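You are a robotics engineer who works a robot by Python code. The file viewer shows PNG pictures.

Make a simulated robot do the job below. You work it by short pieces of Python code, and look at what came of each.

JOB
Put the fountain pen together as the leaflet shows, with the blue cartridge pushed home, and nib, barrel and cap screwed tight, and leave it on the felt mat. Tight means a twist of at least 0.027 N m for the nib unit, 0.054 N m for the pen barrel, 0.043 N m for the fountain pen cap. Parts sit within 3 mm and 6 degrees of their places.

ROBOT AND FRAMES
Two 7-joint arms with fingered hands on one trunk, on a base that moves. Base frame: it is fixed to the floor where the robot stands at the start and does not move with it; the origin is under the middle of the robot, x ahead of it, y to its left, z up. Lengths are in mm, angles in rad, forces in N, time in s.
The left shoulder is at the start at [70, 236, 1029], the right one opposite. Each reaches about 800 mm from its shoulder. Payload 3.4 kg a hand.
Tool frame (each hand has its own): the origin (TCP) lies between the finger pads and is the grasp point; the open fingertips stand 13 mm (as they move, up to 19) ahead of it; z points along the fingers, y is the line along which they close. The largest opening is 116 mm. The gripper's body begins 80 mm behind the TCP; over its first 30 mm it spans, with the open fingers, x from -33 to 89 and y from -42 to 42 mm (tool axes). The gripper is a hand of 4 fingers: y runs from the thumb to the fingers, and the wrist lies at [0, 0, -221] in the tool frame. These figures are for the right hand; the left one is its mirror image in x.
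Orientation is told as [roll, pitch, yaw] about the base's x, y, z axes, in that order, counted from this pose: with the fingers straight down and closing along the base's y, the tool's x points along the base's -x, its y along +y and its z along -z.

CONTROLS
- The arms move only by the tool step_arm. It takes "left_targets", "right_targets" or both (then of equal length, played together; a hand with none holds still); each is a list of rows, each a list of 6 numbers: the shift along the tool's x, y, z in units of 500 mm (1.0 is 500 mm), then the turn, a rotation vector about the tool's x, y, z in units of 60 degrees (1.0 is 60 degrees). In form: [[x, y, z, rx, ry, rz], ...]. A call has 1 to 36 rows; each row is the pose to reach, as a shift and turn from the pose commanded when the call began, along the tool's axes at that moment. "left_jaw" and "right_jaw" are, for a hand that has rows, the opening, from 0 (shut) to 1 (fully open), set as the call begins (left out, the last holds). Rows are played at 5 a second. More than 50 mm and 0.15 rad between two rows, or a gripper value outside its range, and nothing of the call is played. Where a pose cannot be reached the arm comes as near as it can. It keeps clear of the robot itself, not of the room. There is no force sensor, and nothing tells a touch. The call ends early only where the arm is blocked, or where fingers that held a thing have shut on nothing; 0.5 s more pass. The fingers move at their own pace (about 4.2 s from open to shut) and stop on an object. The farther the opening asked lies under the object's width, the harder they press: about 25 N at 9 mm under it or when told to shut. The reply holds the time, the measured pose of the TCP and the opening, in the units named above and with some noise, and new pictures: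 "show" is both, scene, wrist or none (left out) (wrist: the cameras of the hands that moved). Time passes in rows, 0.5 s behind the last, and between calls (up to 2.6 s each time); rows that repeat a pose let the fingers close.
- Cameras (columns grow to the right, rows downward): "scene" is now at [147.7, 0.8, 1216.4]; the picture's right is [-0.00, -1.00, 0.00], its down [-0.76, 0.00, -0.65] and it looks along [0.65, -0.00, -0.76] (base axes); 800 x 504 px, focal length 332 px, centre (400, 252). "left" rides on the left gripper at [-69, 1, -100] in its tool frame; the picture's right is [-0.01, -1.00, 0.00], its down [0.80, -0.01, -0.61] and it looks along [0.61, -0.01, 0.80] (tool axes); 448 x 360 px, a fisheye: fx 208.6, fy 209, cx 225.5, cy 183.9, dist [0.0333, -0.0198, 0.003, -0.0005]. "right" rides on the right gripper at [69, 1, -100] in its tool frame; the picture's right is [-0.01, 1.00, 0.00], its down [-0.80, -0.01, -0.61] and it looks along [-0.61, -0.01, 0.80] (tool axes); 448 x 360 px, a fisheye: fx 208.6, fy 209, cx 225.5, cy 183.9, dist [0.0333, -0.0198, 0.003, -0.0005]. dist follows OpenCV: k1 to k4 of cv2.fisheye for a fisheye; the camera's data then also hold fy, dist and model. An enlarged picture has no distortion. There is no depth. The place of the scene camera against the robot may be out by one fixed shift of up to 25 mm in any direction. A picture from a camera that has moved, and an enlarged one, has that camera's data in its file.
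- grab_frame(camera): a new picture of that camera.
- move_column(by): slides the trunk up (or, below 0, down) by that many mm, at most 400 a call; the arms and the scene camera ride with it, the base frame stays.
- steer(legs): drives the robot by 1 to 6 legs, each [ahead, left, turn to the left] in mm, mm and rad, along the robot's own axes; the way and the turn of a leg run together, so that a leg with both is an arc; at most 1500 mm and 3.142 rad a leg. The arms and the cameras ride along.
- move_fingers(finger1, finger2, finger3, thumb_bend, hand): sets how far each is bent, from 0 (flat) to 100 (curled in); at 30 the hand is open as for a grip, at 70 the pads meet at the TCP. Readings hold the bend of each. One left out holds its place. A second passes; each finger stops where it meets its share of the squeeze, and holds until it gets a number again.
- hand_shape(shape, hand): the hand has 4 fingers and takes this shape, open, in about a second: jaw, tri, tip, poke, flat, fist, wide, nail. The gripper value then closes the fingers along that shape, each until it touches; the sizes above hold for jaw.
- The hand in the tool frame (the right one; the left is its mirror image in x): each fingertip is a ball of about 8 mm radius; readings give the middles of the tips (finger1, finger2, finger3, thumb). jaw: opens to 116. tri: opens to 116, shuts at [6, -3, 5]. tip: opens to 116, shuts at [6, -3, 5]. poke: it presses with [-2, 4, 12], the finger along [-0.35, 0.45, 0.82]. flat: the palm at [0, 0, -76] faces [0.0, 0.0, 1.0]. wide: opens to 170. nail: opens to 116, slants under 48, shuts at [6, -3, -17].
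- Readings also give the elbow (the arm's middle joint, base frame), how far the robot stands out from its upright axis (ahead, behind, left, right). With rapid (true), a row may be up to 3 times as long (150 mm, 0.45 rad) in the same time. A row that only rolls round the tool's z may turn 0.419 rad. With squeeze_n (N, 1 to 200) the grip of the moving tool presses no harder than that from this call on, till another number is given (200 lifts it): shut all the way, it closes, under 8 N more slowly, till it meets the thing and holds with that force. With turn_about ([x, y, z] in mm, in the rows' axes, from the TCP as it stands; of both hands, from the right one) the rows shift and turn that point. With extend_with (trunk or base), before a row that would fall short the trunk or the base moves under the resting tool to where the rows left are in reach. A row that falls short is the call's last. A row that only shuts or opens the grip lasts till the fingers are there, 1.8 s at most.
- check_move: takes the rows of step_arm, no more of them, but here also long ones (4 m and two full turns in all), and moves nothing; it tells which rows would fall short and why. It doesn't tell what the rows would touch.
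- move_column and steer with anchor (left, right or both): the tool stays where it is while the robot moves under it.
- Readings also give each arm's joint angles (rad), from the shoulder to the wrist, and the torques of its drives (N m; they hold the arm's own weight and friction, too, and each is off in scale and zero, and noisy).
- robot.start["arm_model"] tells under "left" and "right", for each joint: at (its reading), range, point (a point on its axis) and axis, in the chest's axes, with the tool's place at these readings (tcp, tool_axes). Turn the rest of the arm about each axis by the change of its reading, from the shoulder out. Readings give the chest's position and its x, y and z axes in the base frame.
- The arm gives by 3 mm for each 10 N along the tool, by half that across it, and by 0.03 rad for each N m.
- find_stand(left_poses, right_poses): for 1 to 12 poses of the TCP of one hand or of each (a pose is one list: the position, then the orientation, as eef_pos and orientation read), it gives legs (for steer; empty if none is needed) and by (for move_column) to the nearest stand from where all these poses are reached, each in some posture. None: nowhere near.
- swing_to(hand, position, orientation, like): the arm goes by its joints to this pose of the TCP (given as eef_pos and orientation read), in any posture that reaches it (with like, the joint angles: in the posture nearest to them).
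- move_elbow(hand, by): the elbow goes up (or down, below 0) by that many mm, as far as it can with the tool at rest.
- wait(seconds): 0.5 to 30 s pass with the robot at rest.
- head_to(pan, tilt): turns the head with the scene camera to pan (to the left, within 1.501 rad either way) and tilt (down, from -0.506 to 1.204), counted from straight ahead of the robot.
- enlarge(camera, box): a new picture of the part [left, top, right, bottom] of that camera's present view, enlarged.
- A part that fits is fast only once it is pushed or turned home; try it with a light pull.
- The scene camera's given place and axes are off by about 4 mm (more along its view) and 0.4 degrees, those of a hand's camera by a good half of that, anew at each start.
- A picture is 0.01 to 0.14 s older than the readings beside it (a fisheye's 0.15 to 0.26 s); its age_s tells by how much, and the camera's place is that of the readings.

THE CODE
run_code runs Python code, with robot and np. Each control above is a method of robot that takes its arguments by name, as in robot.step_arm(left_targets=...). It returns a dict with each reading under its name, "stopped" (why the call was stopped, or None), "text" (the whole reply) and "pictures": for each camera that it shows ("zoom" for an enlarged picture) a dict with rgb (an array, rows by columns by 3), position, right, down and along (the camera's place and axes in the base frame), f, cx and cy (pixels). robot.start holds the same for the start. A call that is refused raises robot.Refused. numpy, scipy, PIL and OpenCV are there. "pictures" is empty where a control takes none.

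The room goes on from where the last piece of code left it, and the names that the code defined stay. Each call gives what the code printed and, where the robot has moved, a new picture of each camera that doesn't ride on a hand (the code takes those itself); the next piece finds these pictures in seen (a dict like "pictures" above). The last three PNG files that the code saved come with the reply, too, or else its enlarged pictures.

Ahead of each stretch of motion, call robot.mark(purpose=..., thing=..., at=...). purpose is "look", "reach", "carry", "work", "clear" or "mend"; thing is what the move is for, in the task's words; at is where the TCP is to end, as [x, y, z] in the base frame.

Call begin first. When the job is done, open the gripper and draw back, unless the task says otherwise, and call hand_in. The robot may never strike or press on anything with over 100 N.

Request:
begin()

```text
The code runs in /workdir/runs/start0.
clock: 0.0
left_eef_pos: [413.4, 300.6, 1016.0]
left_orientation: [-0.002, 0.0, 0.0]
left_finger_gap: 116.0
left_shape: jaw
left_bend: [30.0, 30.0, 30.0, 30.0]
left_fingertips: [[-19.1, 65.8, 5.8], [19.3, 65.5, 4.8], [19.6, -65.9, 4.9], [-18.3, -66.0, 5.2]]
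left_joint angles: [2.068, 1.112, -1.503, 1.798, 1.925, -2.012, 2.344]
left_joint torques: [8.97, -2.69, 5.27, -1.85, -0.02, 0.1, 0.03]
left_elbow: [197.1, 469.4, 1101.8]
right_eef_pos: [549.5, -147.2, 1104.4]
right_orientation: [0.001, 0.0, 0.0]
right_finger_gap: 115.8
right_shape: jaw
right_bend: [30.0, 30.0, 30.0, 30.0]
right_fingertips: [[19.0, 65.9, 5.4], [-19.0, 66.7, 4.8], [-19.6, -66.4, 4.7], [19.0, -66.3, 5.5]]
right_joint angles: [2.203, 0.145, -1.808, 0.588, -1.1, 2.009, 2.046]
right_joint torques: [12.3, 0.6, 3.31, -1.17, 0.0, 0.0, 0.04]
right_elbow: [295.0, -249.4, 1185.9]
trunk travel left (down, up): [-535.0, 405.0]
robot x, y, heading: [-2.5, -1.6, -0.003]
stands out: [599.0, 263.0, 535.0, 316.0]
chest position: [3.2, 1.3, 1028.3]
chest axes: [[1.0, 0.0, -0.0029], [0.0, 1.0, -0.0009], [0.0029, 0.0009, 1.0]]
head pan, tilt: [-0.003, 0.867]
at 0 s; pictures: scene
```

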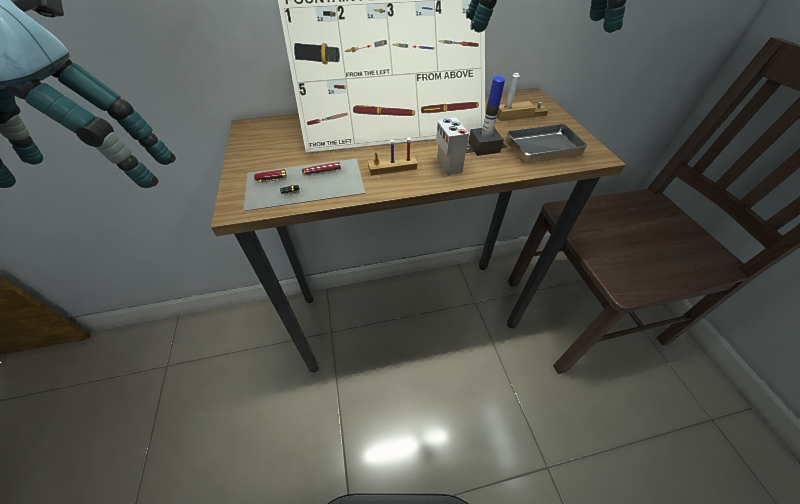

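```python
from PIL import Image
import cv2, json
def save(p,name):
    Image.fromarray(p['rgb']).save(name)
r=robot.enlarge(camera='scene',box=[270,0,500,155]); print(r['text']); save(r['pictures']['zoom'],'a.png')
print({k:v for k,v in r['pictures']['zoom'].items() if k!='rgb'}, r['pictures']['zoom']['rgb'].shape)
r=robot.enlarge(camera='scene',box=[235,135,375,220]); save(r['pictures']['zoom'],'b.png')
r=robot.enlarge(camera='scene',box=[355,60,600,200]); save(r['pictures']['zoom'],'c.png')
print(robot.start.keys()); print(robot.start['arm_model'])
```

```text
3.25 times; it has an f, cx and cy of its own
{'position': array([1.4770e+02, 8.0000e-01, 1.2164e+03]), 'right': array([-2.8e-03, -1.0e+00,  9.0e-04]), 'down': array([-0.764 ,  0.0016, -0.6452]), 'along': array([ 0.6452, -0.0025, -0.764 ]), 'f': 1079.2, 'cx': 448.8, 'cy': 819.4, 'age_s': 0.076} (504, 800, 3)
dict_keys(['stopped', 'text', 'clock', 'left_eef_pos', 'left_orientation', 'left_finger_gap', 'left_shape', 'left_bend', 'left_fingertips', 'left_joint angles', 'left_joint torques', 'left_elbow', 'right_eef_pos', 'right_orientation', 'right_finger_gap', 'right_shape', 'right_bend', 'right_fingertips', 'right_joint angles', 'right_joint torques', 'right_elbow', 'trunk travel left (down, up)', 'robot x, y, heading', 'stands out', 'chest position', 'chest axes', 'head pan, tilt', 'pictures', 'arm_model'])
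{'left': {'at': [2.06856, 1.1123, -1.50186, 1.79717, 1.9258, -2.01167, 2.3438], 'range': [[-1.15192, 2.96706], [-0.40143, 2.56563], [-2.56563, 2.56563], [0.03491, 2.51327], [-2.86234, 2.86234], [-2.00713, 2.00713], [-3.00197, 3.00197]], 'point': [[67.1, 168.3, 0.4], [67.1, 235.2, 0.5], [98.9, 308.7, 18.0], [194.8, 467.7, 72.9], [273.2, 428.5, 123.6], [406.4, 298.1, 212.2], [406.6, 298.1, 157.2]], 'axis': [[0.0, -1.0, -0.0009], [-0.48, -0.0008, 0.8772], [-0.3883, -0.8965, -0.2133], [0.5331, -0.0297, -0.8455], [-0.6453, 0.632, -0.4291], [-0.6983, -0.7158, -0.004], [-0.0047, -0.001, 1.0]], 'slides': [False, False, False, False, False, False, False], 'tcp': [407.4, 298.3, -9.2], 'tool_axes': [[-1.0, 0.0, -0.0047], [0.0, 1.0, 0.001], [0.0047, 0.001, -1.0]]}, 'right': {'at': [2.20295, 0.14556, -1.80764, 0.58748, -1.09903, 2.0094, 2.04518], 'range': [[-1.15192, 2.96706], [-0.40143, 2.56563], [-2.56563, 2.56563], [0.03491, 2.51327], [-2.86234, 2.86234], [-2.00713, 2.00713], [-3.00197, 3.00197]], 'point': [[67.1, -170.1, 0.1], [67.1, -237.0, 0.1], [132.4, -249.0, 48.2], [292.2, -249.3, 157.5], [376.8, -234.5, 211.2], [542.5, -149.5, 300.0], [542.9, -149.4, 245.0]], 'axis': [[0.0, -1.0, -0.0009], [0.5931, 0.0007, -0.8051], [0.7966, -0.1456, 0.5867], [-0.5491, 0.2315, 0.803], [0.8031, 0.4119, 0.4305], [-0.4555, 0.8902, -0.0021], [0.0067, 0.001, -1.0]], 'slides': [False, False, False, False, False, False, False], 'tcp': [544.0, -149.3, 78.6], 'tool_axes': [[-1.0, 0.0014, -0.0067], [0.0014, 1.0, 0.001], [0.0067, 0.001, -1.0]]}}
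at 0 s; pictures: a.png, b.png, c.png
```

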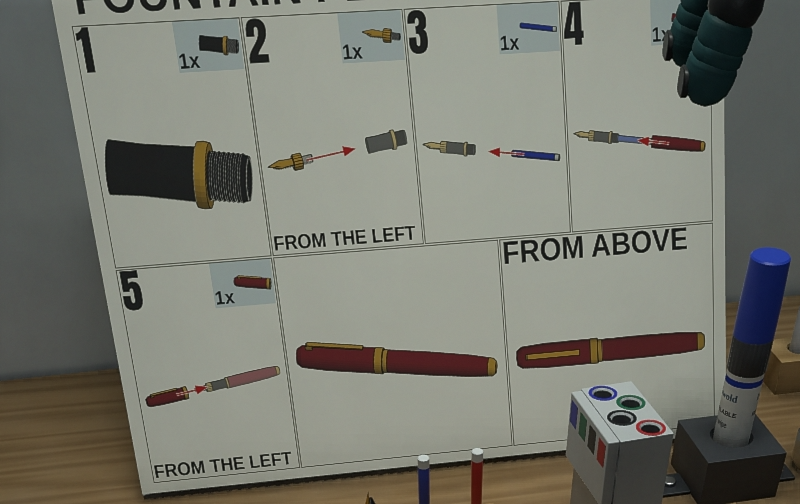

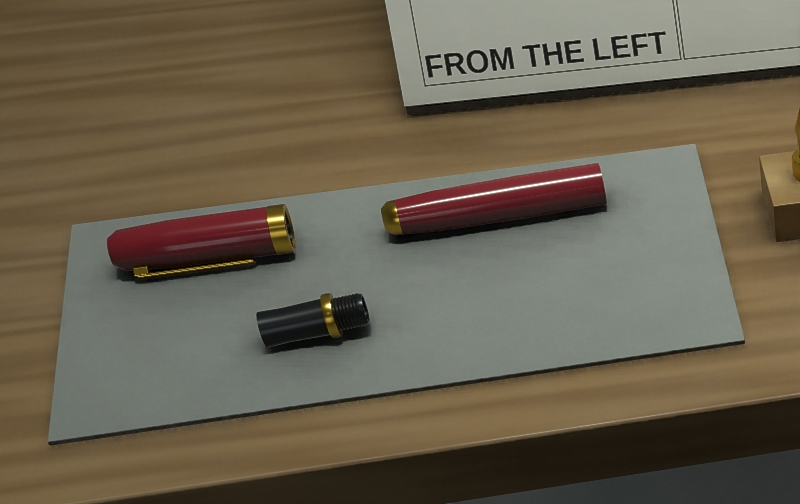

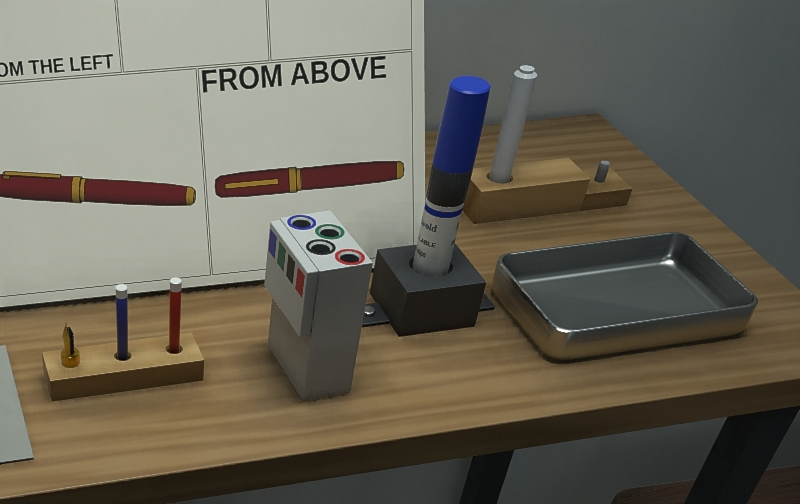

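```python
Z={}
def zoom(box,name,cam='scene'):
    r=robot.enlarge(camera=cam,box=box); p=r['pictures']['zoom']; Z[name]=p; save(p,name+'.png'); return p
zoom([335,10,445,80],'a');zoom([420,0,490,75],'b');zoom([360,130,430,180],'c')
p=Z['a']['rgb'];Image.fromarray(p[150:380]).resize((1600,460),Image.LANCZOS).save('a.png')
p=Z['c']['rgb'];Image.fromarray(p[100:420,200:600]).resize((1200,960),Image.LANCZOS).save('c.png')
print({k:v for k,v in Z['c'].items() if k!='rgb'})
S0=robot.grab_frame(camera='scene')['pictures']['scene']
```

```text
{'position': array([1.4770e+02, 8.0000e-01, 1.2164e+03]), 'right': array([-2.8e-03, -1.0e+00,  9.0e-04]), 'down': array([-0.764 ,  0.0016, -0.6452]), 'along': array([ 0.6452, -0.0025, -0.764 ]), 'f': 3345.4, 'cx': 450.4, 'cy': 1229.8, 'age_s': 0.076}
at 0 s; pictures: b.png, a.png, c.png
```

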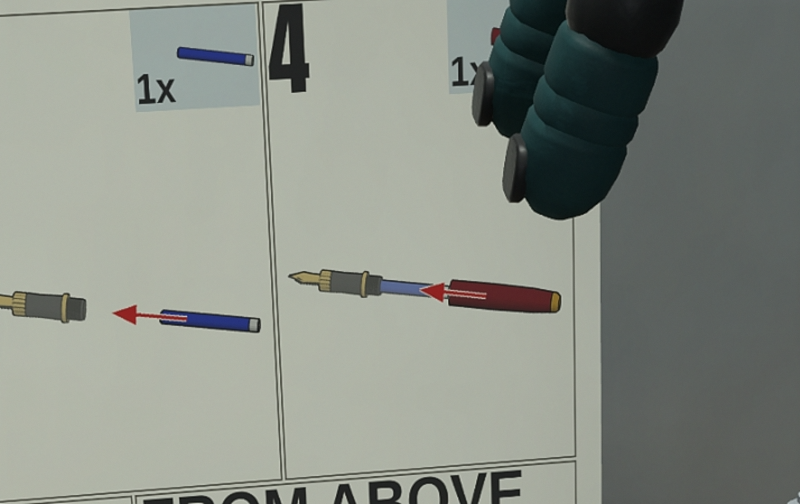

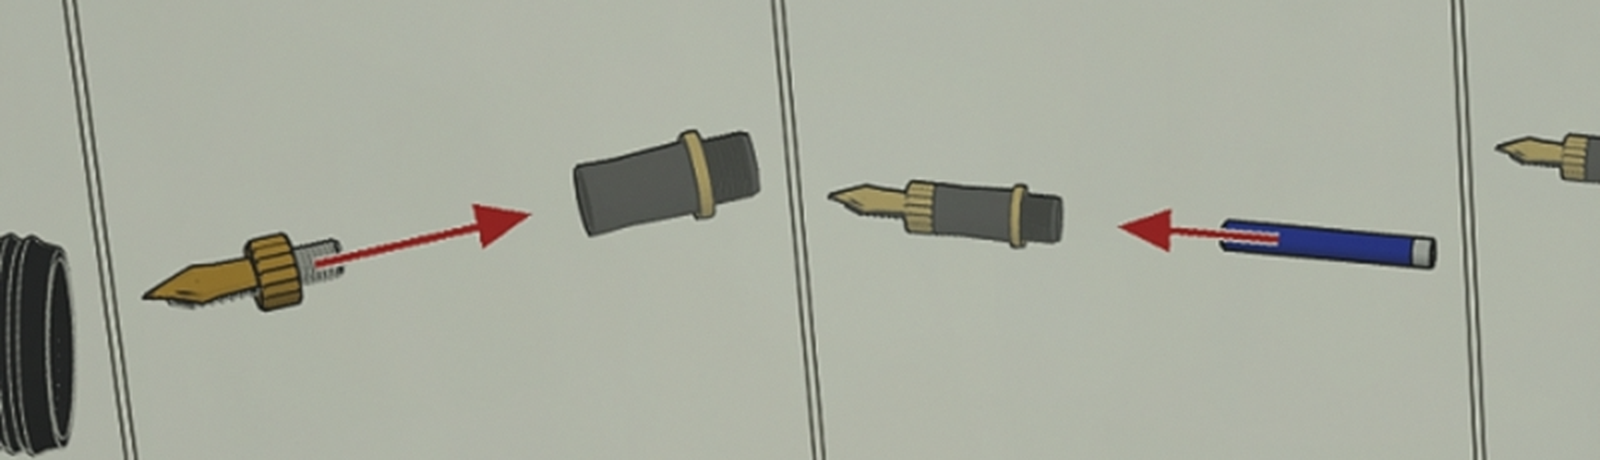

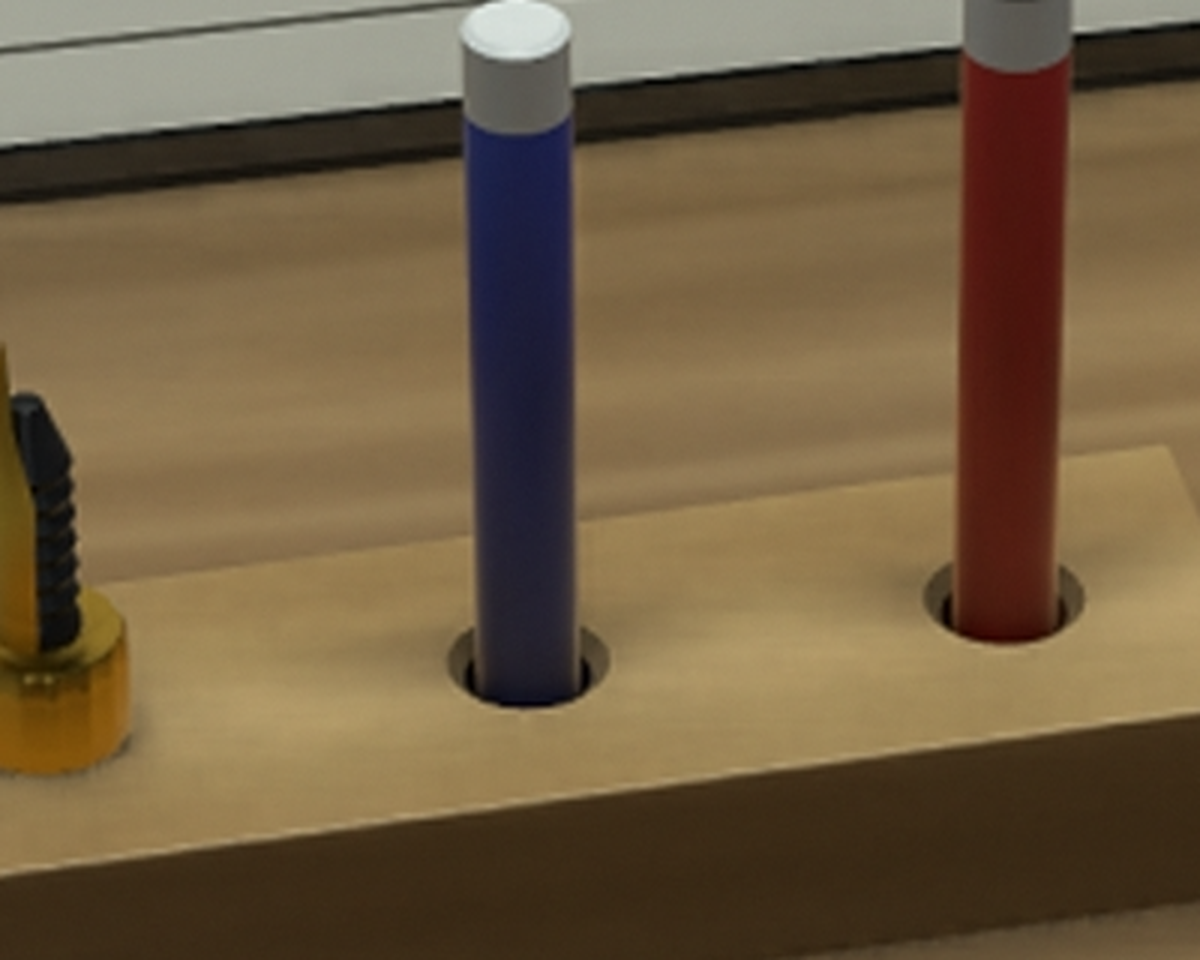

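```python
np.set_printoptions(precision=3,suppress=True)
def ray(p,u,v):
    if 'dist' in p and p.get('dist') is not None:
        K=np.array([[p['f'],0,p['cx']],[0,p.get('fy',p['f']),p['cy']],[0,0,1.]])
        x,y=cv2.fisheye.undistortPoints(np.array([[[u,v]]],float),K,np.array(p['dist'],float))[0,0]
    else: x,y=(u-p['cx'])/p['f'],(v-p['cy'])/p['f']
    d=np.array(p['along'])+x*np.array(p['right'])+y*np.array(p['down'])
    return np.array(p['position'],float),d/np.linalg.norm(d)
def onz(p,u,v,z):
    o,d=ray(p,u,v); return o+d*(z-o[2])/d[2]
def proj(p,X):
    q=np.array(X,float)-p['position']; x,y,z=q@p['right'],q@p['down'],q@p['along']
    if 'dist' in p and p.get('dist') is not None:
        r=np.hypot(x,y); t=np.arctan2(r,z);k=p['dist']; td=t*(1+k[0]*t**2+k[1]*t**4+k[2]*t**6+k[3]*t**8)
        return np.array([p['cx']+p['f']*td*x/r,p['cy']+p.get('fy',p['f'])*td*y/r]).T
    return np.array([p['cx']+p['f']*x/z,p['cy']+p['f']*y/z]).T
def tri(*rays):
    A=np.zeros((3,3));b=np.zeros(3)
    for o,d in rays:
        M=np.eye(3)-np.outer(d,d);A+=M;b+=M@o
    X=np.linalg.solve(A,b)
    return X,[float(np.linalg.norm(np.cross(X-o,d))) for o,d in rays]
for uv in [(313,371),(511,327),(483,268),(309,302)]: print(onz(S0,*uv,0))
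for z in (700,730,760):
    print(z,[onz(S0,*uv,z) for uv in [(212,226),(626,163),(231,120),(540,88)]])
L0=robot.grab_frame(camera='left')['pictures']['left'];R0=robot.grab_frame(camera='right')['pictures']['right']
print({k:v for k,v in L0.items() if k!='rgb'})
Image.fromarray(np.hstack([L0['rgb'],R0['rgb']])).resize((1792,720),Image.LANCZOS).save('a.png')
```

```text
[602.226 318.718   0.   ]
[ 778.467 -449.352    0.   ]
[1077.615 -385.597    0.   ]
[897.317 384.764   0.   ]
700 [array([658.797, 408.594, 700.   ]), array([ 889.586, -597.369,  700.   ]), array([1114.167,  515.367,  700.   ]), array([1333.638, -492.722,  700.   ])]
730 [array([629.105, 384.904, 730.   ]), array([ 846.487, -562.618,  730.   ]), array([1058.021,  485.474,  730.   ]), array([1264.741, -464.051,  730.   ])]
760 [array([599.413, 361.213, 760.   ]), array([ 803.387, -527.868,  760.   ]), array([1001.875,  455.58 ,  760.   ]), array([1195.845, -435.38 ,  760.   ])]
{'position': array([ 484.3,  301.2, 1115.8]), 'right': array([ 0.009, -1.   ,  0.002]), 'down': array([-0.794, -0.006,  0.608]), 'along': array([-0.608, -0.007, -0.794]), 'f': 208.6, 'cx': 225.5, 'cy': 183.9, 'fy': 209.0, 'dist': array([ 0.033, -0.02 ,  0.003, -0.001]), 'model': 'fisheye', 'age_s': 0.196}
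at 0 s; pictures: a.png
```

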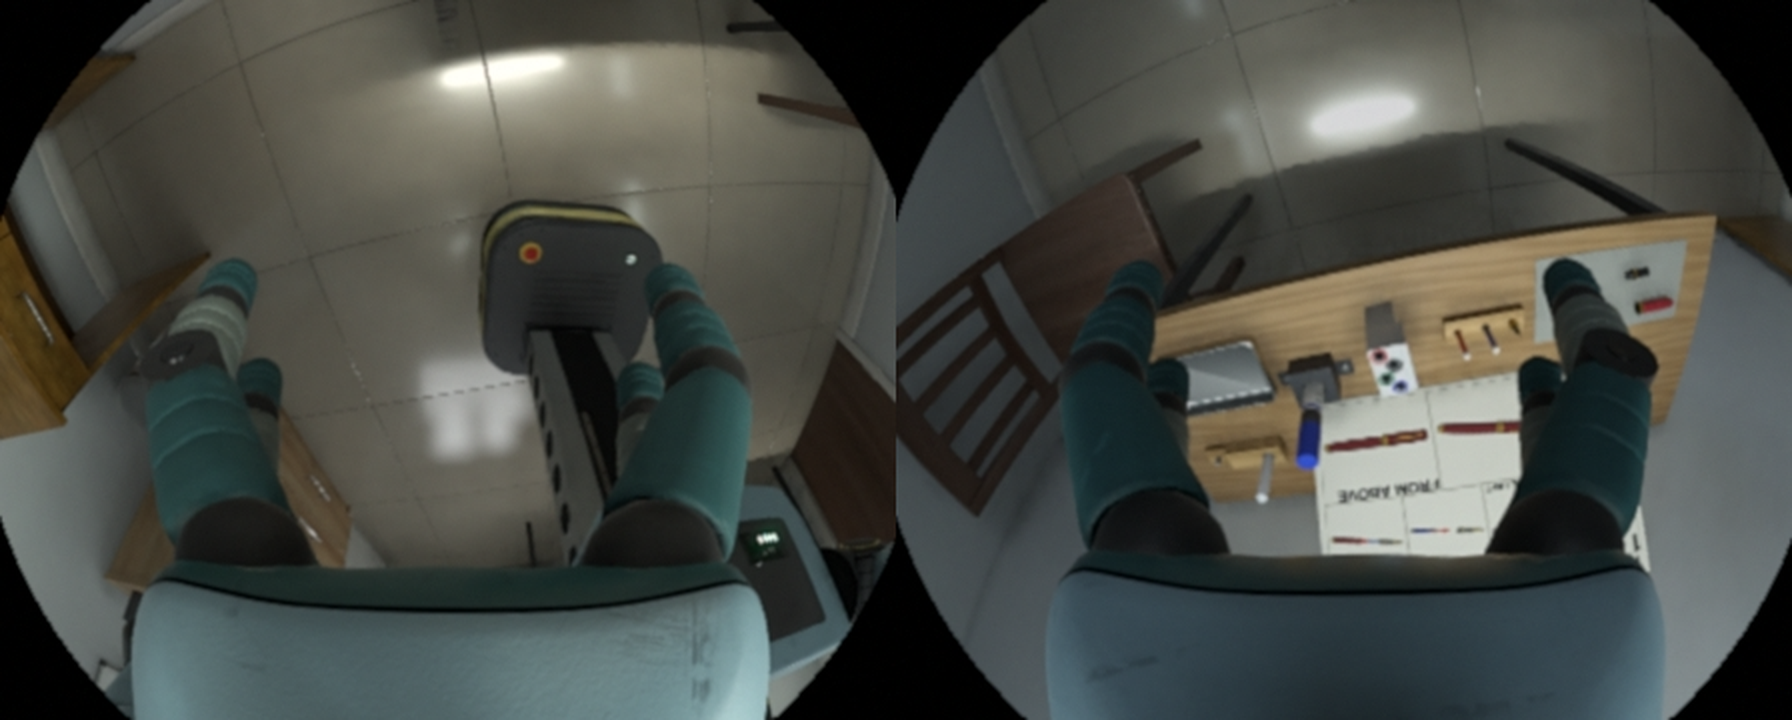

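```python
zoom([310,100,420,185],'a','right');zoom([255,135,335,195],'b','right');zoom([235,130,425,220],'c')
print({k:v for k,v in Z['a'].items() if k!='rgb'},Z['a']['rgb'].shape)
```

```text
{'position': array([ 480.6, -146.4, 1204.7]), 'right': array([ 0.01 ,  1.   , -0.003]), 'down': array([ 0.794, -0.007,  0.608]), 'along': array([ 0.608, -0.008, -0.794]), 'f': 447.4, 'cx': -191.0, 'cy': 359.8, 'age_s': 0.226} (448, 448, 3)
at 0 s; pictures: a.png, b.png, c.png
```

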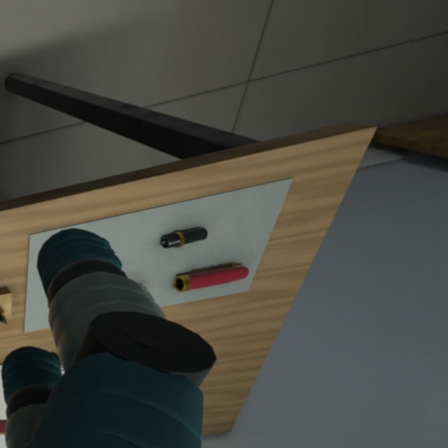

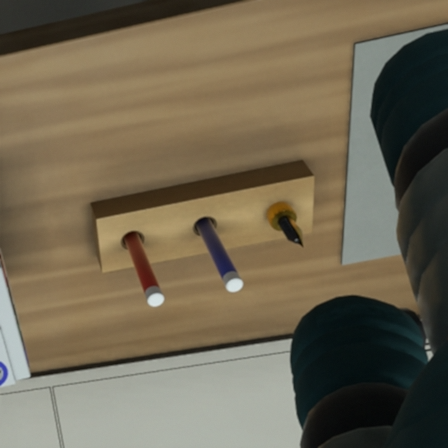

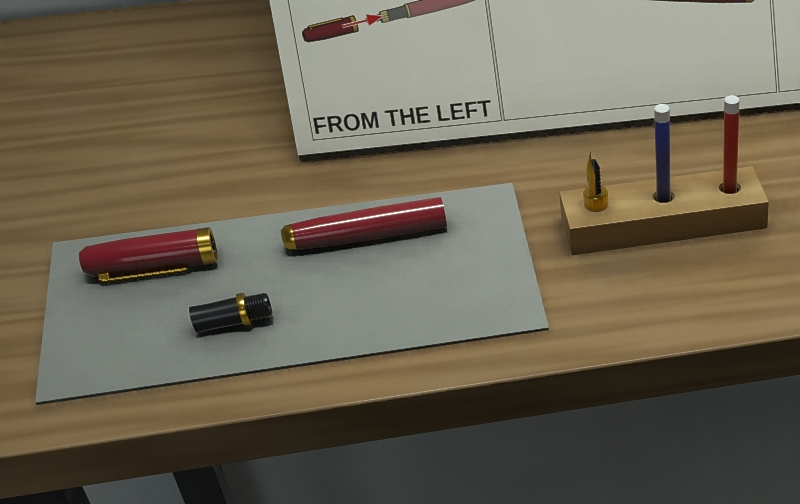

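```python
a,b,c=Z['a'],Z['b'],Z['c']
for n,r1,r2 in [('matFL',ray(a,293,179),ray(c,36,402)),('matFR',ray(a,29,235),ray(c,549,328)),('matFRb',ray(b,355,43),ray(c,549,328)),('matBL',ray(a,248,291),ray(c,53,242)),('matBR',ray(b,342,264),ray(c,513,183)),
 ('blue top',ray(b,234.5,285),ray(c,662,107.5)),('red top',ray(b,155.5,299),ray(c,732,99)),('nibtip',ray(b,303,247),ray(c,590,151)),('blue hole',ray(b,205,226),ray(c,663,197)),('standFL',ray(b,314,176),ray(c,570,228)),('standFR',ray(b,96,218),ray(c,768,201)),('deskFL',ray(a,377,127),ray(S0,212,226))]:
    print(n,*tri(r1,r2))
```

```text
matFL [600.477 284.57  793.917] [5.07011202537661, 5.070112025376626]
matFR [648.181  62.83  796.999] [4.063751292603255, 4.063751292603415]
matFRb [647.163  62.817 797.969] [3.9054597140934106, 3.9054597140934173]
matBL [712.213 308.995 795.698] [5.574633412698366, 5.574633412698346]
matBR [757.855  88.029 799.774] [4.274623463087963, 4.274623463087883]
blue top [725.538  10.766 862.222] [4.134783813641898, 4.134783813641836]
red top [731.376 -21.436 863.343] [3.887209995628302, 3.887209995628225]
nibtip [719.751  44.552 842.941] [4.3796933362075405, 4.379693336207598]
blue hole [726.315  11.386 813.951] [3.6421028787815146, 3.6421028787816]
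standFL [701.947  55.039 812.988] [4.170228076562618, 4.170228076562465]
standFR [719.872 -39.403 816.468] [3.459024335942597, 3.45902433594265]
deskFL [559.253 326.937 794.962] [5.551238801841293, 5.551238801841321]
at 0 s; pictures: none, as the robot has not moved
```

```python
from scipy.spatial.transform import Rotation as Rot, Slerp
from scipy.optimize import least_squares
R00=np.diag([-1.,1,-1])
def o2R(o): return Rot.from_euler('xyz',o).as_matrix()@R00
def R2o(R): return Rot.from_matrix(R@R00).as_euler('xyz')
def pose(r,h): return np.array(r[h+'_eef_pos'],float),o2R(r[h+'_orientation'])
def tips(r,h):
    p,R=pose(r,h); return p+np.array(r[h+'_fingertips'])@R.T
def overlay(p,pts,name,rad=None,scale=1):
    im=np.ascontiguousarray(cv2.resize(p['rgb'],None,fx=scale,fy=scale,interpolation=cv2.INTER_CUBIC))
    for X in pts:
        uv=(proj(p,X)+.5)*scale-.5
        if np.abs(uv).max()>5000: continue
        c=tuple(int(round(x)) for x in uv); cv2.drawMarker(im,c,(255,0,255),cv2.MARKER_CROSS,8,1)
        if rad: cv2.circle(im,c,int(rad*p['f']*scale/((np.array(X)-p['position'])@p['along'])),(255,255,0),1)
    Image.fromarray(im).save(name+'.png')
st=robot.start
T=np.vstack([tips(st,'left'),tips(st,'right')])
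print(T, proj(S0,T))
overlay(zoom([0,70,190,200],'a'),T,'a',8);overlay(zoom([450,0,640,60],'b'),T,'b',8)
r=robot.grab_frame(camera='scene');print(r.keys(),r['text'])
```

```text
[[ 432.5    366.388 1010.068]
 [ 394.1    366.09  1011.069]
 [ 393.8    234.69  1011.232]
 [ 431.7    234.59  1010.932]
 [ 530.5    -81.295 1099.066]
 [ 568.5    -80.495 1099.667]
 [ 569.1   -213.595 1099.634]
 [ 530.5   -213.494 1098.834]] [[ 42.662 170.236]
 [ 14.113 193.842]
 [152.599 193.753]
 [170.573 169.879]
 [479.733  38.289]
 [473.585  25.479]
 [595.589  25.349]
 [609.681  38.55 ]]
dict_keys(['stopped', 'text', 'taken', 'pictures']) taken
at 0 s; pictures: a.png, b.png
```

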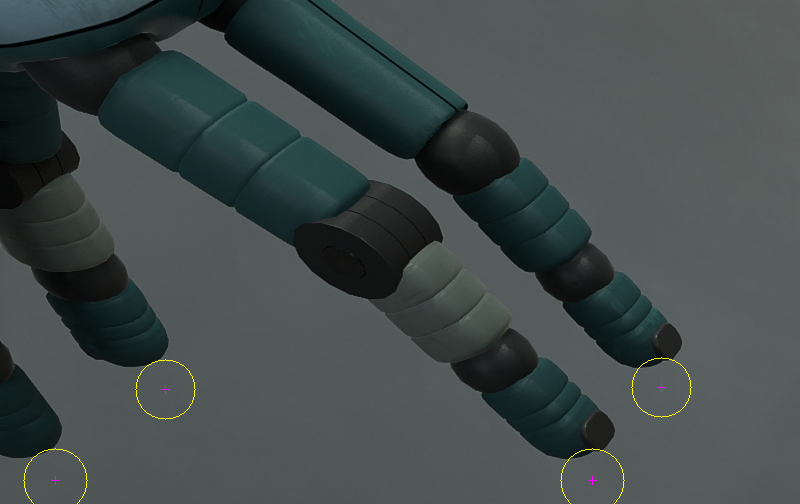

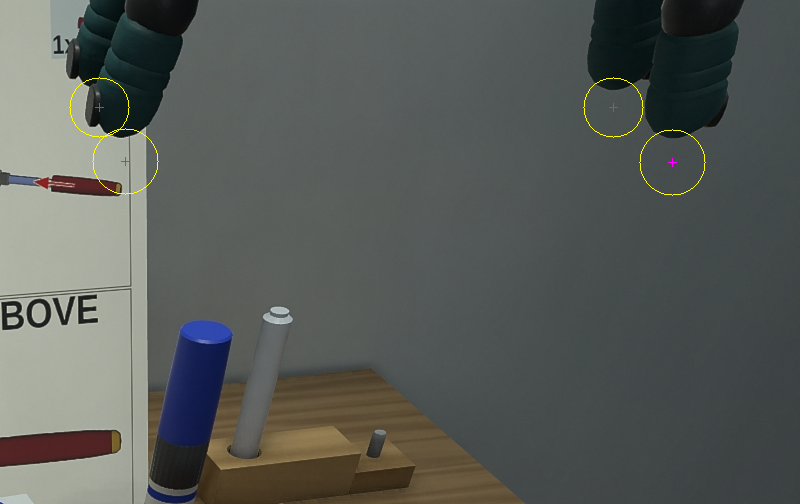

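```python
obs0=[(Z['a'],T[0],(140,338)),(Z['a'],T[1],(31,428)),(Z['a'],T[2],(570,428)),(Z['a'],T[3],(643,339)),(Z['b'],T[4],(125,106)),(Z['b'],T[6],(615,61)),(Z['b'],T[7],(677,106))]
def adj(p,x):
    q=dict(p); R=Rot.from_rotvec(x[3:6]).as_matrix(); q['position']=p['position']+x[:3]
    for k in('right','down','along'): q[k]=R@p[k]
    return q
pairs=[('matFL',(a,293,179),(c,36,402)),('matFRb',(b,355,43),(c,549,328)),('matBL',(a,248,291),(c,53,242)),('matBR',(b,342,264),(c,513,183)),
 ('blue top',(b,234.5,285),(c,662,107.5)),('red top',(b,155.5,299),(c,732,99)),('nibtip',(b,303,247),(c,590,151)),('blue hole',(b,205,226),(c,663,197)),('standFL',(b,314,176),(c,570,228)),('standFR',(b,96,218),(c,768,201)),('deskFL',(a,377,127),(S0,212,226))]
def res(x):
    e=[(proj(adj(p,x),X)-uv)/3 for p,X,uv in obs0]
    e2=[tri(ray(*r1),ray(adj(r2[0],x),*r2[1:]))[1][0]/3 for n,r1,r2 in pairs]
    return np.r_[np.concatenate(e),e2,x[:3]/20,x[3:]/0.005]
s=least_squares(res,np.zeros(6),x_scale=[1,1,1,.001,.001,.001]);print(s.x,s.fun); X0=s.x
for n,r1,r2 in pairs: print(n,*tri(ray(*r1),ray(adj(r2[0],X0),*r2[1:])))
for uv in [(313,371),(511,327),(483,268),(309,302)]: print(onz(adj(S0,X0),*uv,0))
```

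```text
[ -6.137  -1.943 -10.546  -0.002  -0.002   0.002] [ 0.731  0.278 -1.129 -0.253  0.544  0.171  0.352 -0.061 -0.587  0.104
  0.454 -1.343 -0.209  1.073  0.043  0.112  0.12   0.059  0.022  0.038
  0.017  0.138  0.038  0.082  0.07  -0.307 -0.097 -0.527 -0.414 -0.322
  0.418]
matFL [601.311 289.44  782.246] [0.12906057459768333, 0.12906057459769454]
matFRb [650.374  65.319 784.225] [0.3355128322215664, 0.33551283222169065]
matBL [715.41  314.812 783.572] [0.3589632510302436, 0.3589632510302372]
matBR [764.139  91.27  785.668] [0.1757597378053779, 0.17575973780544255]
blue top [732.274  12.731 848.343] [0.06683115992869121, 0.06683115992869271]
red top [739.063 -20.137 848.789] [0.11390814157066065, 0.11390814157063545]
nibtip [725.614  47.079 829.263] [0.05085544755456332, 0.05085544755475736]
blue hole [732.881  13.254 799.062] [0.41544650325353283, 0.41544650325355376]
standFL [707.01   57.632 798.971] [0.11428748419503101, 0.11428748419516016]
standFR [727.221 -38.657 800.633] [0.24451899290288784, 0.2445189929029587]
deskFL [559.217 332.022 783.622] [0.2097240746643553, 0.20972407466419454]
[593.464 312.484   0.   ]
[ 770.749 -449.297    0.   ]
[1067.913 -385.483    0.   ]
[886.085 378.679   0.   ]
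at 0 s; pictures: none, as the robot has not moved
```

```python
S0a=adj(S0,X0);ca=adj(c,X0)
print('leaf BL',onz(ca,299,160,781),'leaf B mid',onz(ca,799,107,781))
print('digit1',tri(ray(S0a,290,15),ray(R0,370,272)))
print('step4',tri(ray(S0a,478,44),ray(R0,(1334-896)/2,270)))
for n,uv,z in [('sec nib end',(191,319),790),('sec thr end',(270,305),790),('bar closed',(281,238),790.5),('bar open',(445,213),790.5),('cap closed',(80,259),792),('cap open',(214,246),792)]:
    print(n,onz(ca,*uv,z))
print('box top',tri(ray(S0a,452,126),ray(R0,(1391-896)/2,369/2)),'marker top',tri(ray(S0a,498,78),ray(R0,(1308-896)/2,461/2)))
AM=st['arm_model']
def fk(h,q,pts=False):
    m=AM[h];R=np.eye(3);t=np.zeros(3);P=[]
    for i in range(7):
        a_=np.array(m['axis'][i]);p_=np.array(m['point'][i]);P.append(R@p_+t)
        Ri=Rot.from_rotvec(a_/np.linalg.norm(a_)*(q[i]-m['at'][i])).as_matrix()
        t=R@(p_-Ri@p_)+t;R=R@Ri
    out=(R@np.array(m['tcp'])+t,R@np.array(m['tool_axes']).T)
    return out+(np.array(P),) if pts else out
def ik(h,p,R,q0,w=0.02):
    lo,hi=np.array(AM[h]['range']).T
    def f(q):
        a_,b_=fk(h,q);return np.r_[(a_-p)/100,Rot.from_matrix(b_@R.T).as_rotvec()*2,w*(q-q0)]
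    s=least_squares(f,np.clip(q0,lo+1e-3,hi-1e-3),bounds=(lo,hi),max_nfev=60)
    return s.x,np.linalg.norm(s.fun[:3])*100,np.linalg.norm(s.fun[3:6])/2
for h in('left','right'): print(h,fk(h,np.zeros(7),True))
```

```text
leaf BL [791.476 207.717 781.   ] leaf B mid [844.273 -61.033 781.   ]
digit1 (array([ 910.528,  211.53 , 1010.478]), [0.25837945219393654, 0.258379452194424])
step4 (array([ 928.076, -167.012,  955.92 ]), [0.1838579251620738, 0.18385792516199947])
sec nib end [649.013 229.637 790.   ]
sec thr end [659.247 195.221 790.   ]
bar closed [710.041 199.661 790.5  ]
bar open [730.877 121.833 790.5  ]
cap closed [691.071 292.035 792.   ]
cap open [701.493 230.137 792.   ]
box top (array([ 734.984, -104.008,  876.686]), [2.3164323752735934, 2.316432375273407]) marker top (array([ 798.864, -188.425,  939.75 ]), [0.5063758525237582, 0.5063758525237197])
left (array([  69.632,  235.812, -797.937]), array([[-0.   ,  1.   ,  0.003],
       [ 1.   ,  0.   ,  0.001],
       [ 0.001,  0.003, -1.   ]]), array([[  67.1  ,  168.3  ,    0.4  ],
       [  67.135,  235.2  ,    0.441],
       [  67.403,  235.292,  -81.532],
       [  96.639,  235.478, -272.94 ],
       [  68.279,  235.471, -370.149],
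       [  68.935,  235.697, -576.536],
       [  69.098,  235.67 , -631.536]]))
right (array([  69.284, -236.458, -798.326]), array([[-0.   ,  1.   ,  0.003],
       [ 1.   ,  0.   ,  0.001],
       [ 0.001,  0.003, -1.   ]]), array([[  67.1  , -170.1  ,    0.1  ],
       [  67.149, -237.   ,    0.004],
       [  67.38 , -236.992,  -81.981],
       [  96.59 , -236.774, -273.369],
       [  68.214, -236.785, -370.604],
       [  68.794, -236.631, -576.921],
       [  68.896, -236.611, -631.923]]))
at 0 s; pictures: none, as the robot has not moved
```

```python
def unit(v): v=np.array(v,float);return v/np.linalg.norm(v)
def Rzx(z,x):
    z=unit(z);x=np.array(x,float);x=unit(x-z*(x@z));return np.c_[x,np.cross(z,x),z]
def track(h,q,poses,ch,n=12):
    q=np.array(q);p0,R0_=fk(h,q);p0=p0+ch
    for name,p,R in poses:
        sl=Slerp([0,1],Rot.from_matrix([R0_,R]));mx=0
        for t in np.linspace(0,1,n)[1:]:
            q,e1,e2=ik(h,p0+(np.array(p)-p0)*t-ch,sl(t).as_matrix(),q);mx=max(mx,e1+200*e2)
        print(h,name,q.round(2),'err %.1f'%mx,'elbow',(fk(h,q,True)[2][3]+ch).round(0));p0,R0_=np.array(p,float),R
    return q
D=[0,0,-1];ch=np.array([3,0,1028.])
for sg in(1,-1):
    track('left',st['left_joint angles'],[('pick',[414,98,795],Rzx(D,[0,sg,0])),('mid',[400,40,880],Rzx([0,-1,-1],[-sg,0,0])),('nibup',[400,30,890],Rzx([0,-1,-1],[0,-sg,sg])),('mid',[400,40,880],Rzx([0,-1,-1],[-sg,0,0])),('thrup',[400,30,890],Rzx([0,-1,-1],[0,sg,-sg]))],ch)
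    track('right',st['right_joint angles'],[('pick',[449,-79,810],Rzx(D,[0,sg,0])),('work',[400,20,900],Rzx([0,1,-1],[0,sg,sg]))],ch)
```

```text
left pick [ 1.63  0.66 -1.68  1.96  1.59 -1.49  1.29] err 0.0 elbow [ 303.  381. 1040.]
left mid [ 1.54  1.02 -1.51  2.12  1.99 -0.92  2.54] err 0.0 elbow [ 237.  454. 1025.]
left nibup [ 2.2   0.97 -2.43  2.15  2.86 -0.49  3.  ] err 98.9 elbow [ 221.  450. 1112.]
left mid [ 2.24  0.88 -2.29  2.12  2.51 -0.62  2.19] err 71.0 elbow [ 232.  432. 1132.]
left thrup [ 1.99  0.95 -1.97  2.12  2.24 -0.74  0.85] err 0.0 elbow [ 240.  442. 1092.]
right pick [ 2.16  0.34 -2.57  1.52 -0.28  0.95  3.  ] err 163.0 elbow [ 301. -315. 1156.]
right work [ 2.53  0.38 -2.57  2.08  0.44  0.45  3.  ] err 152.1 elbow [ 237. -325. 1228.]
left pick [ 2.15  0.45 -2.57  1.64  2.8  -0.92  3.  ] err 174.5 elbow [ 294.  341. 1148.]
left mid [-0.06 -0.4  -0.6   2.51  2.86  2.01  2.06] err 289.8 elbow [ 81. 114. 782.]
left nibup [-0.09 -0.4  -0.48  2.51  2.86  2.01  3.  ] err 227.3 elbow [ 74. 116. 781.]
left mid [-0.06 -0.4  -0.6   2.51  2.86  2.01  2.06] err 206.5 elbow [ 81. 114. 782.]
left thrup [-0.04 -0.4  -0.63  2.51  2.86  2.01  0.53] err 170.4 elbow [ 84. 113. 782.]
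right pick [ 1.81  0.52 -1.84  1.77 -1.39  1.39  1.21] err 0.0 elbow [ 316. -349. 1081.]
right work [ 1.65  0.81 -1.57  2.06 -1.2   0.86  1.15] err 0.0 elbow [ 278. -416. 1045.]
at 0 s; pictures: none, as the robot has not moved
```

```python
robot.mark(purpose='reach',thing='pen parts on the felt mat',at=[610,410,1016])
r=robot.steer(legs=[[272,0,0.2155]]);print(r['text']);last=r
```

```text
clock: 2.5
left_eef_pos: [608.0, 407.2, 1016.4]
left_orientation: [-0.002, 0.003, 0.209]
left_finger_gap: 116.0
left_shape: jaw
left_bend: [30.0, 30.0, 30.0, 30.0]
left_fingertips: [[-19.1, 65.8, 5.8], [19.3, 65.5, 4.8], [19.6, -65.9, 4.9], [-18.3, -66.0, 5.2]]
left_joint angles: [2.068, 1.11, -1.503, 1.794, 1.927, -2.012, 2.344]
left_joint torques: [9.38, -2.09, 5.6, -1.63, 0.02, 0.01, 0.06]
left_elbow: [359.8, 525.2, 1102.4]
right_eef_pos: [833.4, -2.2, 1103.7]
right_orientation: [-0.001, 0.002, 0.207]
right_finger_gap: 115.8
right_shape: jaw
right_bend: [30.0, 30.0, 30.0, 30.0]
right_fingertips: [[19.0, 65.9, 5.4], [-19.0, 66.7, 4.8], [-19.6, -66.4, 4.7], [19.0, -66.3, 5.5]]
right_joint angles: [2.203, 0.145, -1.808, 0.586, -1.1, 2.011, 2.046]
right_joint torques: [12.98, 1.07, 3.47, -0.92, 0.03, 0.0, 0.07]
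right_elbow: [603.2, -152.9, 1185.6]
trunk travel left (down, up): [-535.0, 405.0]
robot x, y, heading: [269.3, 26.8, 0.207]
stands out: [600.0, 263.0, 535.0, 316.0]
chest position: [266.7, 30.1, 1027.9]
chest axes: [[0.9783, 0.2072, -0.0036], [-0.2072, 0.9783, -0.001], [0.0033, 0.0017, 1.0]]
head pan, tilt: [-0.003, 0.867]
at 3 s; pictures: scene
```

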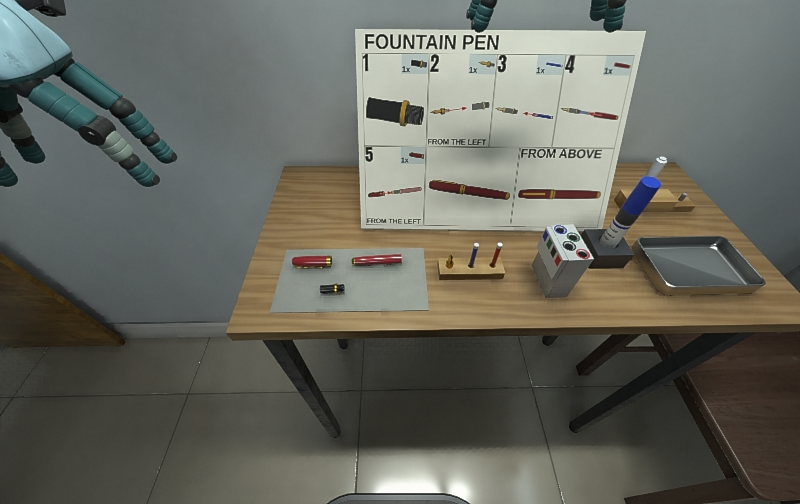

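```python
S1=seen['scene'];print({k:v for k,v in S1.items() if k!='rgb'})
def crop(p,box,s):
    l,t,r_,b_=[int(x) for x in box];q=dict(p)
    M=np.array([[s,0,-(l-.5)*s-.5],[0,s,-(t-.5)*s-.5]],float)
    q['rgb']=cv2.warpAffine(p['rgb'],M,(int((r_-l)*s),int((b_-t)*s)),flags=cv2.INTER_CUBIC)
    q['f']=p['f']*s;q['cx']=(p['cx']-l+.5)*s-.5;q['cy']=(p['cy']-t+.5)*s-.5
    if 'fy' in p:q['fy']=p['fy']*s
    return q
def gam(im,g=0.7): return (255*(im/255.)**g).astype(np.uint8)
zoom([302,270,362,308],'sec1');zoom([425,237,505,287],'std1');zoom([285,235,410,305],'mat1')
for n in('sec1','std1','mat1'): print(n,Z[n]['f'],Z[n]['cx'],Z[n]['cy']); Image.fromarray(gam(Z[n]['rgb'])).save(n+'.png')
```

```text
{'position': array([ 409. ,   59.4, 1216.3]), 'right': array([ 0.204, -0.979,  0.001]), 'down': array([-0.748, -0.157, -0.645]), 'along': array([ 0.631,  0.131, -0.764]), 'f': 331.9, 'cx': 400.0, 'cy': 252.0, 'age_s': 0.09}
sec1 4401.8 1301.9 -238.7
std1 3318.8 -250.0 152.0
mat1 2124.0 736.0 136.8
at 3 s; pictures: sec1.png, std1.png, mat1.png
```

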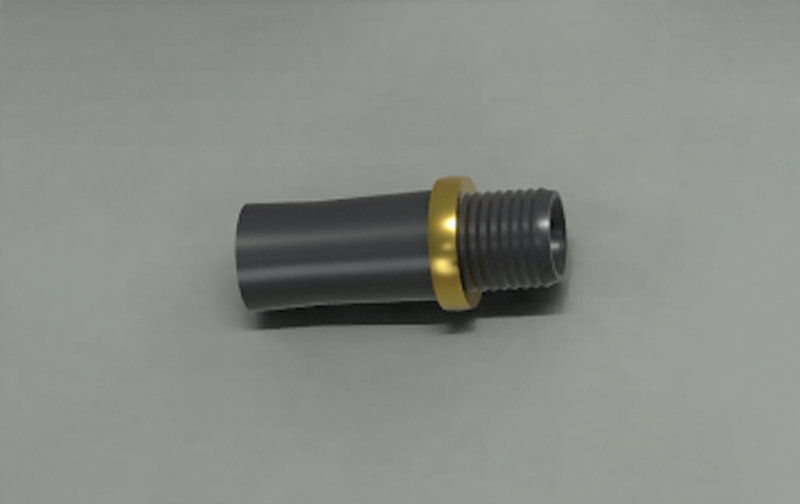

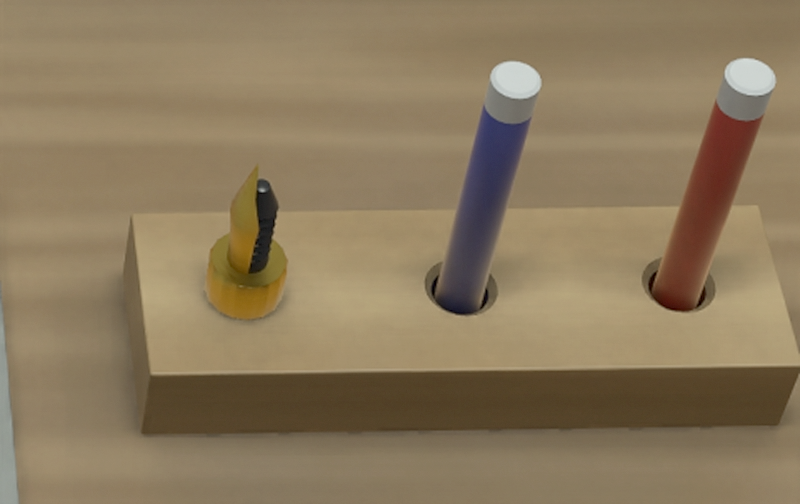

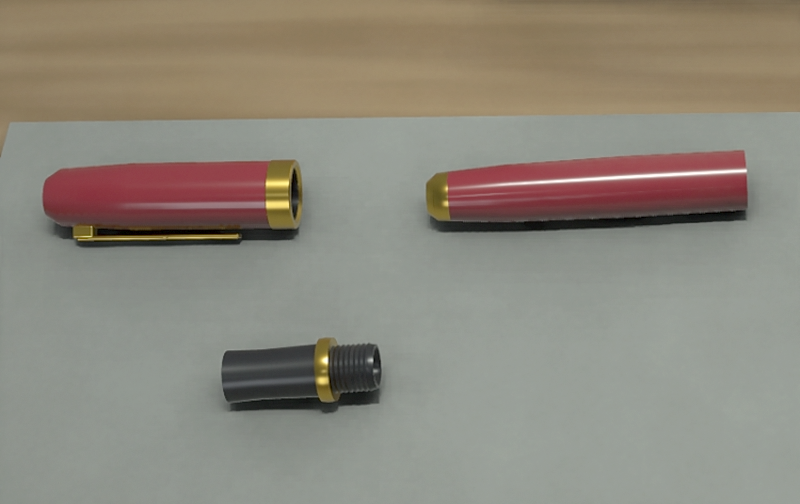

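```python
WO=np.array([269.3,26.8,0]);WR=Rot.from_euler('z',0.207).as_matrix()
def toW(X): return (np.array(X,float)-WO)@WR
def toB(X): return np.array(X,float)@WR.T+WO
def camW(p):
    q=dict(p);q['position']=toW(p['position'])
    for k in('right','down','along'): q[k]=np.array(p[k])@WR
    return q
def poseW(r,h):
    p,R=pose(r,h);return toW(p),WR.T@R
def tipsW(r,h): return toW(tips(r,h))
def mark(pu,th,at): robot.mark(purpose=pu,thing=th,at=[float(x) for x in toB(at).round(1)])
m1=adj(camW(Z['mat1']),X0);s1=adj(camW(Z['sec1']),X0);d1=adj(camW(Z['std1']),X0);cw=camW(ca);bw=camW(b)
print('blue top',tri(ray(d1,516,80),ray(cw,662,107.5),ray(bw,234.5,285)))
print('nibtip',tri(ray(d1,257,165),ray(cw,590,151),ray(bw,303,247)))
print('standFL',tri(ray(d1,150,374),ray(cw,570,228),ray(bw,314,176)))
print('sec',onz(s1,250,256,790),onz(s1,556,238,790))
mark('reach','grip section',[420,105,795])
r=robot.hand_shape(shape='tip',hand='left');print(r['left_fingertips'],r['left_bend'],r['left_finger_gap'])
mark('reach','nib unit',[450,-75,812])
r=robot.hand_shape(shape='tri',hand='right');print(r['text']);last=r
```

```text
blue top (array([ 451.434, -109.063,  848.368]), [1.6484863737110147, 0.7216671472773127, 1.0032178789599617])
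nibtip (array([451.641, -74.113, 829.402]), [1.4265788536823196, 0.5836280111116657, 0.8788399813366818])
standFL (array([435.676, -59.955, 799.01 ]), [1.4559964986840823, 0.6849219044071378, 0.8522337822794561])
sec [415.444 119.003 790.   ] [417.989  84.753 790.   ]
[[-19.1, 65.8, 5.8], [19.3, 65.5, 4.8], [19.6, -65.9, 4.9], [-18.3, -66.0, 5.2]] [30.0, 30.0, 30.0, 30.0] 116.0
clock: 4.3
left_eef_pos: [605.0, 406.7, 1015.8]
left_orientation: [-0.002, 0.001, 0.209]
left_finger_gap: 116.0
left_shape: tip
left_bend: [30.0, 30.0, 30.0, 30.0]
left_fingertips: [[-19.1, 65.8, 5.8], [19.3, 65.5, 4.8], [19.6, -65.9, 4.9], [-18.3, -66.0, 5.2]]
left_joint angles: [2.068, 1.112, -1.501, 1.796, 1.927, -2.012, 2.344]
left_joint torques: [8.88, -2.96, 5.4, -1.94, -0.05, 0.09, 0.03]
left_elbow: [359.8, 525.2, 1102.4]
right_eef_pos: [832.5, -2.2, 1104.1]
right_orientation: [-0.001, 0.001, 0.207]
right_finger_gap: 115.8
right_shape: tri
right_bend: [30.0, 30.0, 30.0, 30.0]
right_fingertips: [[19.0, 65.9, 5.4], [-19.0, 66.7, 4.8], [-19.6, -66.4, 4.7], [19.0, -66.3, 5.5]]
right_joint angles: [2.203, 0.147, -1.808, 0.59, -1.1, 2.009, 2.047]
right_joint torques: [12.31, 0.55, 3.38, -1.1, 0.0, 0.0, 0.02]
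right_elbow: [603.7, -152.8, 1187.6]
trunk travel left (down, up): [-535.0, 405.0]
robot x, y, heading: [269.4, 26.8, 0.207]
stands out: [599.0, 263.0, 535.0, 317.0]
chest position: [266.5, 28.9, 1028.7]
chest axes: [[0.9783, 0.2072, -0.0029], [-0.2072, 0.9783, -0.0009], [0.0026, 0.0015, 1.0]]
head pan, tilt: [-0.003, 0.867]
at 4 s; pictures: scene
```

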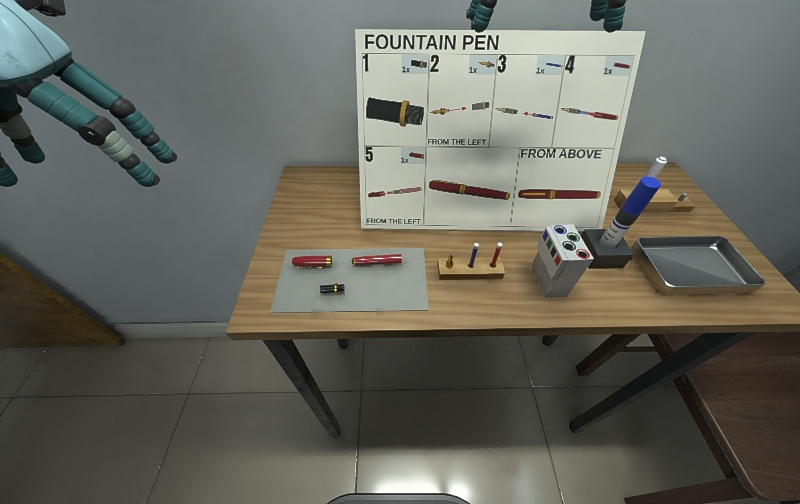

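```python
CMD={h:poseW(last,h) for h in('left','right')}
LOG=[]
def torows(h,path):
    p0,R0_=CMD[h]
    return [[float(x) for x in np.r_[(np.array(p)-p0)@R0_/500,Rot.from_matrix(R0_.T@R).as_rotvec()/(np.pi/3)]] for p,R in path]
def dense(h,wps,v,w):
    P=[CMD[h]]+[(np.array(p,float),R) for p,R in wps]
    s=[0]
    for (p0,R0_),(p1,R1) in zip(P[:-1],P[1:]):
        s.append(s[-1]+max(np.linalg.norm(p1-p0)/v,Rot.from_matrix(R0_.T@R1).magnitude()/w,1e-3))
    s=np.array(s);sl=Slerp(s,Rot.from_matrix([R for p,R in P]));PP=np.array([p for p,R in P])
    def f(t):
        x=min(max(t*s[-1],0),s[-1]);return np.array([np.interp(x,s,PP[:,i]) for i in range(3)]),sl(x).as_matrix()
    return f,s[-1]
def ease(n):
    if n<4: return np.arange(1,n+1)/n
    wv=np.ones(n);wv[0]=wv[-1]=.5
    return np.cumsum(wv)/wv.sum()
def play(paths,quiet=False,**kw):
    global last
    args={h+'_targets':torows(h,pa) for h,pa in paths.items()}
    r=robot.step_arm(**args,**kw);last=r;LOG.append(r)
    for h,pa in paths.items(): CMD[h]=(np.array(pa[-1][0],float),pa[-1][1])
    if r['stopped']: print('STOPPED',r['stopped'],r['text'])
    else:
        ex=[l for l in r['text'].split('\n') if not l.startswith(('left_','right_','clock','trunk travel','robot x','stands out','chest','head pan'))]
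        if ex: print(ex)
    if not quiet:
        for h in paths: rep(h)
    return r
def rep(h,r=None):
    r=r or last;p,R=poseW(r,h)
    print(h,'p',p.round(1),'err',(p-CMD[h][0]).round(1),Rot.from_matrix(R@CMD[h][1].T).as_rotvec().round(3),'gap',r[h+'_finger_gap'],'bend',r[h+'_bend'],'\n  tips',r[h+'_fingertips'],'\n  q',r[h+'_joint angles'],'tq',r[h+'_joint torques'],'chest z',r['chest position'][2])
def move(left=None,right=None,v=40,w=0.13,hold=0,nmin=1,**kw):
    F={h:dense(h,wp,v,w) for h,wp in(('left',left),('right',right)) if wp}
    L=max(x[1] for x in F.values());n=max(int(np.ceil(L)),nmin);n=n+1 if n>=4 else n
    ts=list(ease(n))+[1.]*hold
    return play({h:[f(t) for t in ts] for h,(f,_) in F.items()},**kw)
secax=unit([415.444-417.989,119.003-84.753,0])
RL=Rzx(D,secax);RR=Rzx(D,[0,-1,0])
mark('reach','grip section (left hand) and nib unit (right hand)',[416,112,850])
move(left=[([416,112,850],RL)],right=[([451,-90,900],RR)],left_jaw=0.28,right_jaw=0.28)
print(last['text'])
```

```text
["left joints allow a turn about the tool's z of: [4.189, -1.745]", "right joints allow a turn about the tool's z of: [1.92, -4.189]"]
left p [416.7 110.7 849.2] err [ 0.7 -1.3 -0.8] [-0.001  0.003 -0.   ] gap 30.9 bend [59.0, 59.0, 59.0, 59.0] 
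  tips [[-19.2, 24.2, 5.1], [19.8, 25.1, 5.3], [19.0, -25.0, 5.1], [-19.0, -23.7, 5.0]] 
  q [1.71, 0.689, -1.587, 1.941, 1.698, -1.599, 1.325] tq [11.15, 0.42, 5.89, -1.05, 0.02, 0.07, 0.01] chest z 1028.7
right p [450.3 -91.  901.2] err [-0.7 -1.   1.2] [-0.    -0.003 -0.001] gap 31.8 bend [59.0, 59.0, 59.0, 59.0] 
  tips [[18.5, 24.2, 5.1], [-19.4, 24.0, 5.5], [-19.0, -24.4, 4.6], [18.8, -24.7, 4.6]] 
  q [1.939, 0.572, -1.721, 1.74, -1.264, 1.569, 1.148] tq [11.37, 0.23, 6.41, -0.66, 0.0, 0.06, 0.04] chest z 1028.7
clock: 8.4
left_eef_pos: [654.3, 220.8, 849.2]
left_orientation: [-0.003, -0.001, -1.29]
left_finger_gap: 30.9
left_shape: tip
left_bend: [59.0, 59.0, 59.0, 59.0]
left_fingertips: [[-19.2, 24.2, 5.1], [19.8, 25.1, 5.3], [19.0, -25.0, 5.1], [-19.0, -23.7, 5.0]]
left_joint angles: [1.71, 0.689, -1.587, 1.941, 1.698, -1.599, 1.325]
left_joint torques: [11.15, 0.42, 5.89, -1.05, 0.02, 0.07, 0.01]
left_elbow: [472.0, 469.2, 1059.3]
right_eef_pos: [728.7, 30.3, 901.2]
right_orientation: [-0.003, 0.0, 1.777]
right_finger_gap: 31.8
right_shape: tri
right_bend: [59.0, 59.0, 59.0, 59.0]
right_fingertips: [[18.5, 24.2, 5.1], [-19.4, 24.0, 5.5], [-19.0, -24.4, 4.6], [18.8, -24.7, 4.6]]
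right_joint angles: [1.939, 0.572, -1.721, 1.74, -1.264, 1.569, 1.148]
right_joint torques: [11.37, 0.23, 6.41, -0.66, 0.0, 0.06, 0.04]
right_elbow: [632.5, -260.2, 1117.3]
left joints allow a turn about the tool's z of: [4.189, -1.745]
right joints allow a turn about the tool's z of: [1.92, -4.189]
trunk travel left (down, up): [-535.0, 405.0]
robot x, y, heading: [269.4, 26.8, 0.207]
stands out: [515.0, 263.0, 448.0, 425.0]
chest position: [267.9, 27.6, 1028.7]
chest axes: [[0.9783, 0.2072, -0.003], [-0.2072, 0.9783, -0.0001], [0.0029, 0.0007, 1.0]]
head pan, tilt: [-0.003, 0.867]
at 8 s; pictures: scene
```

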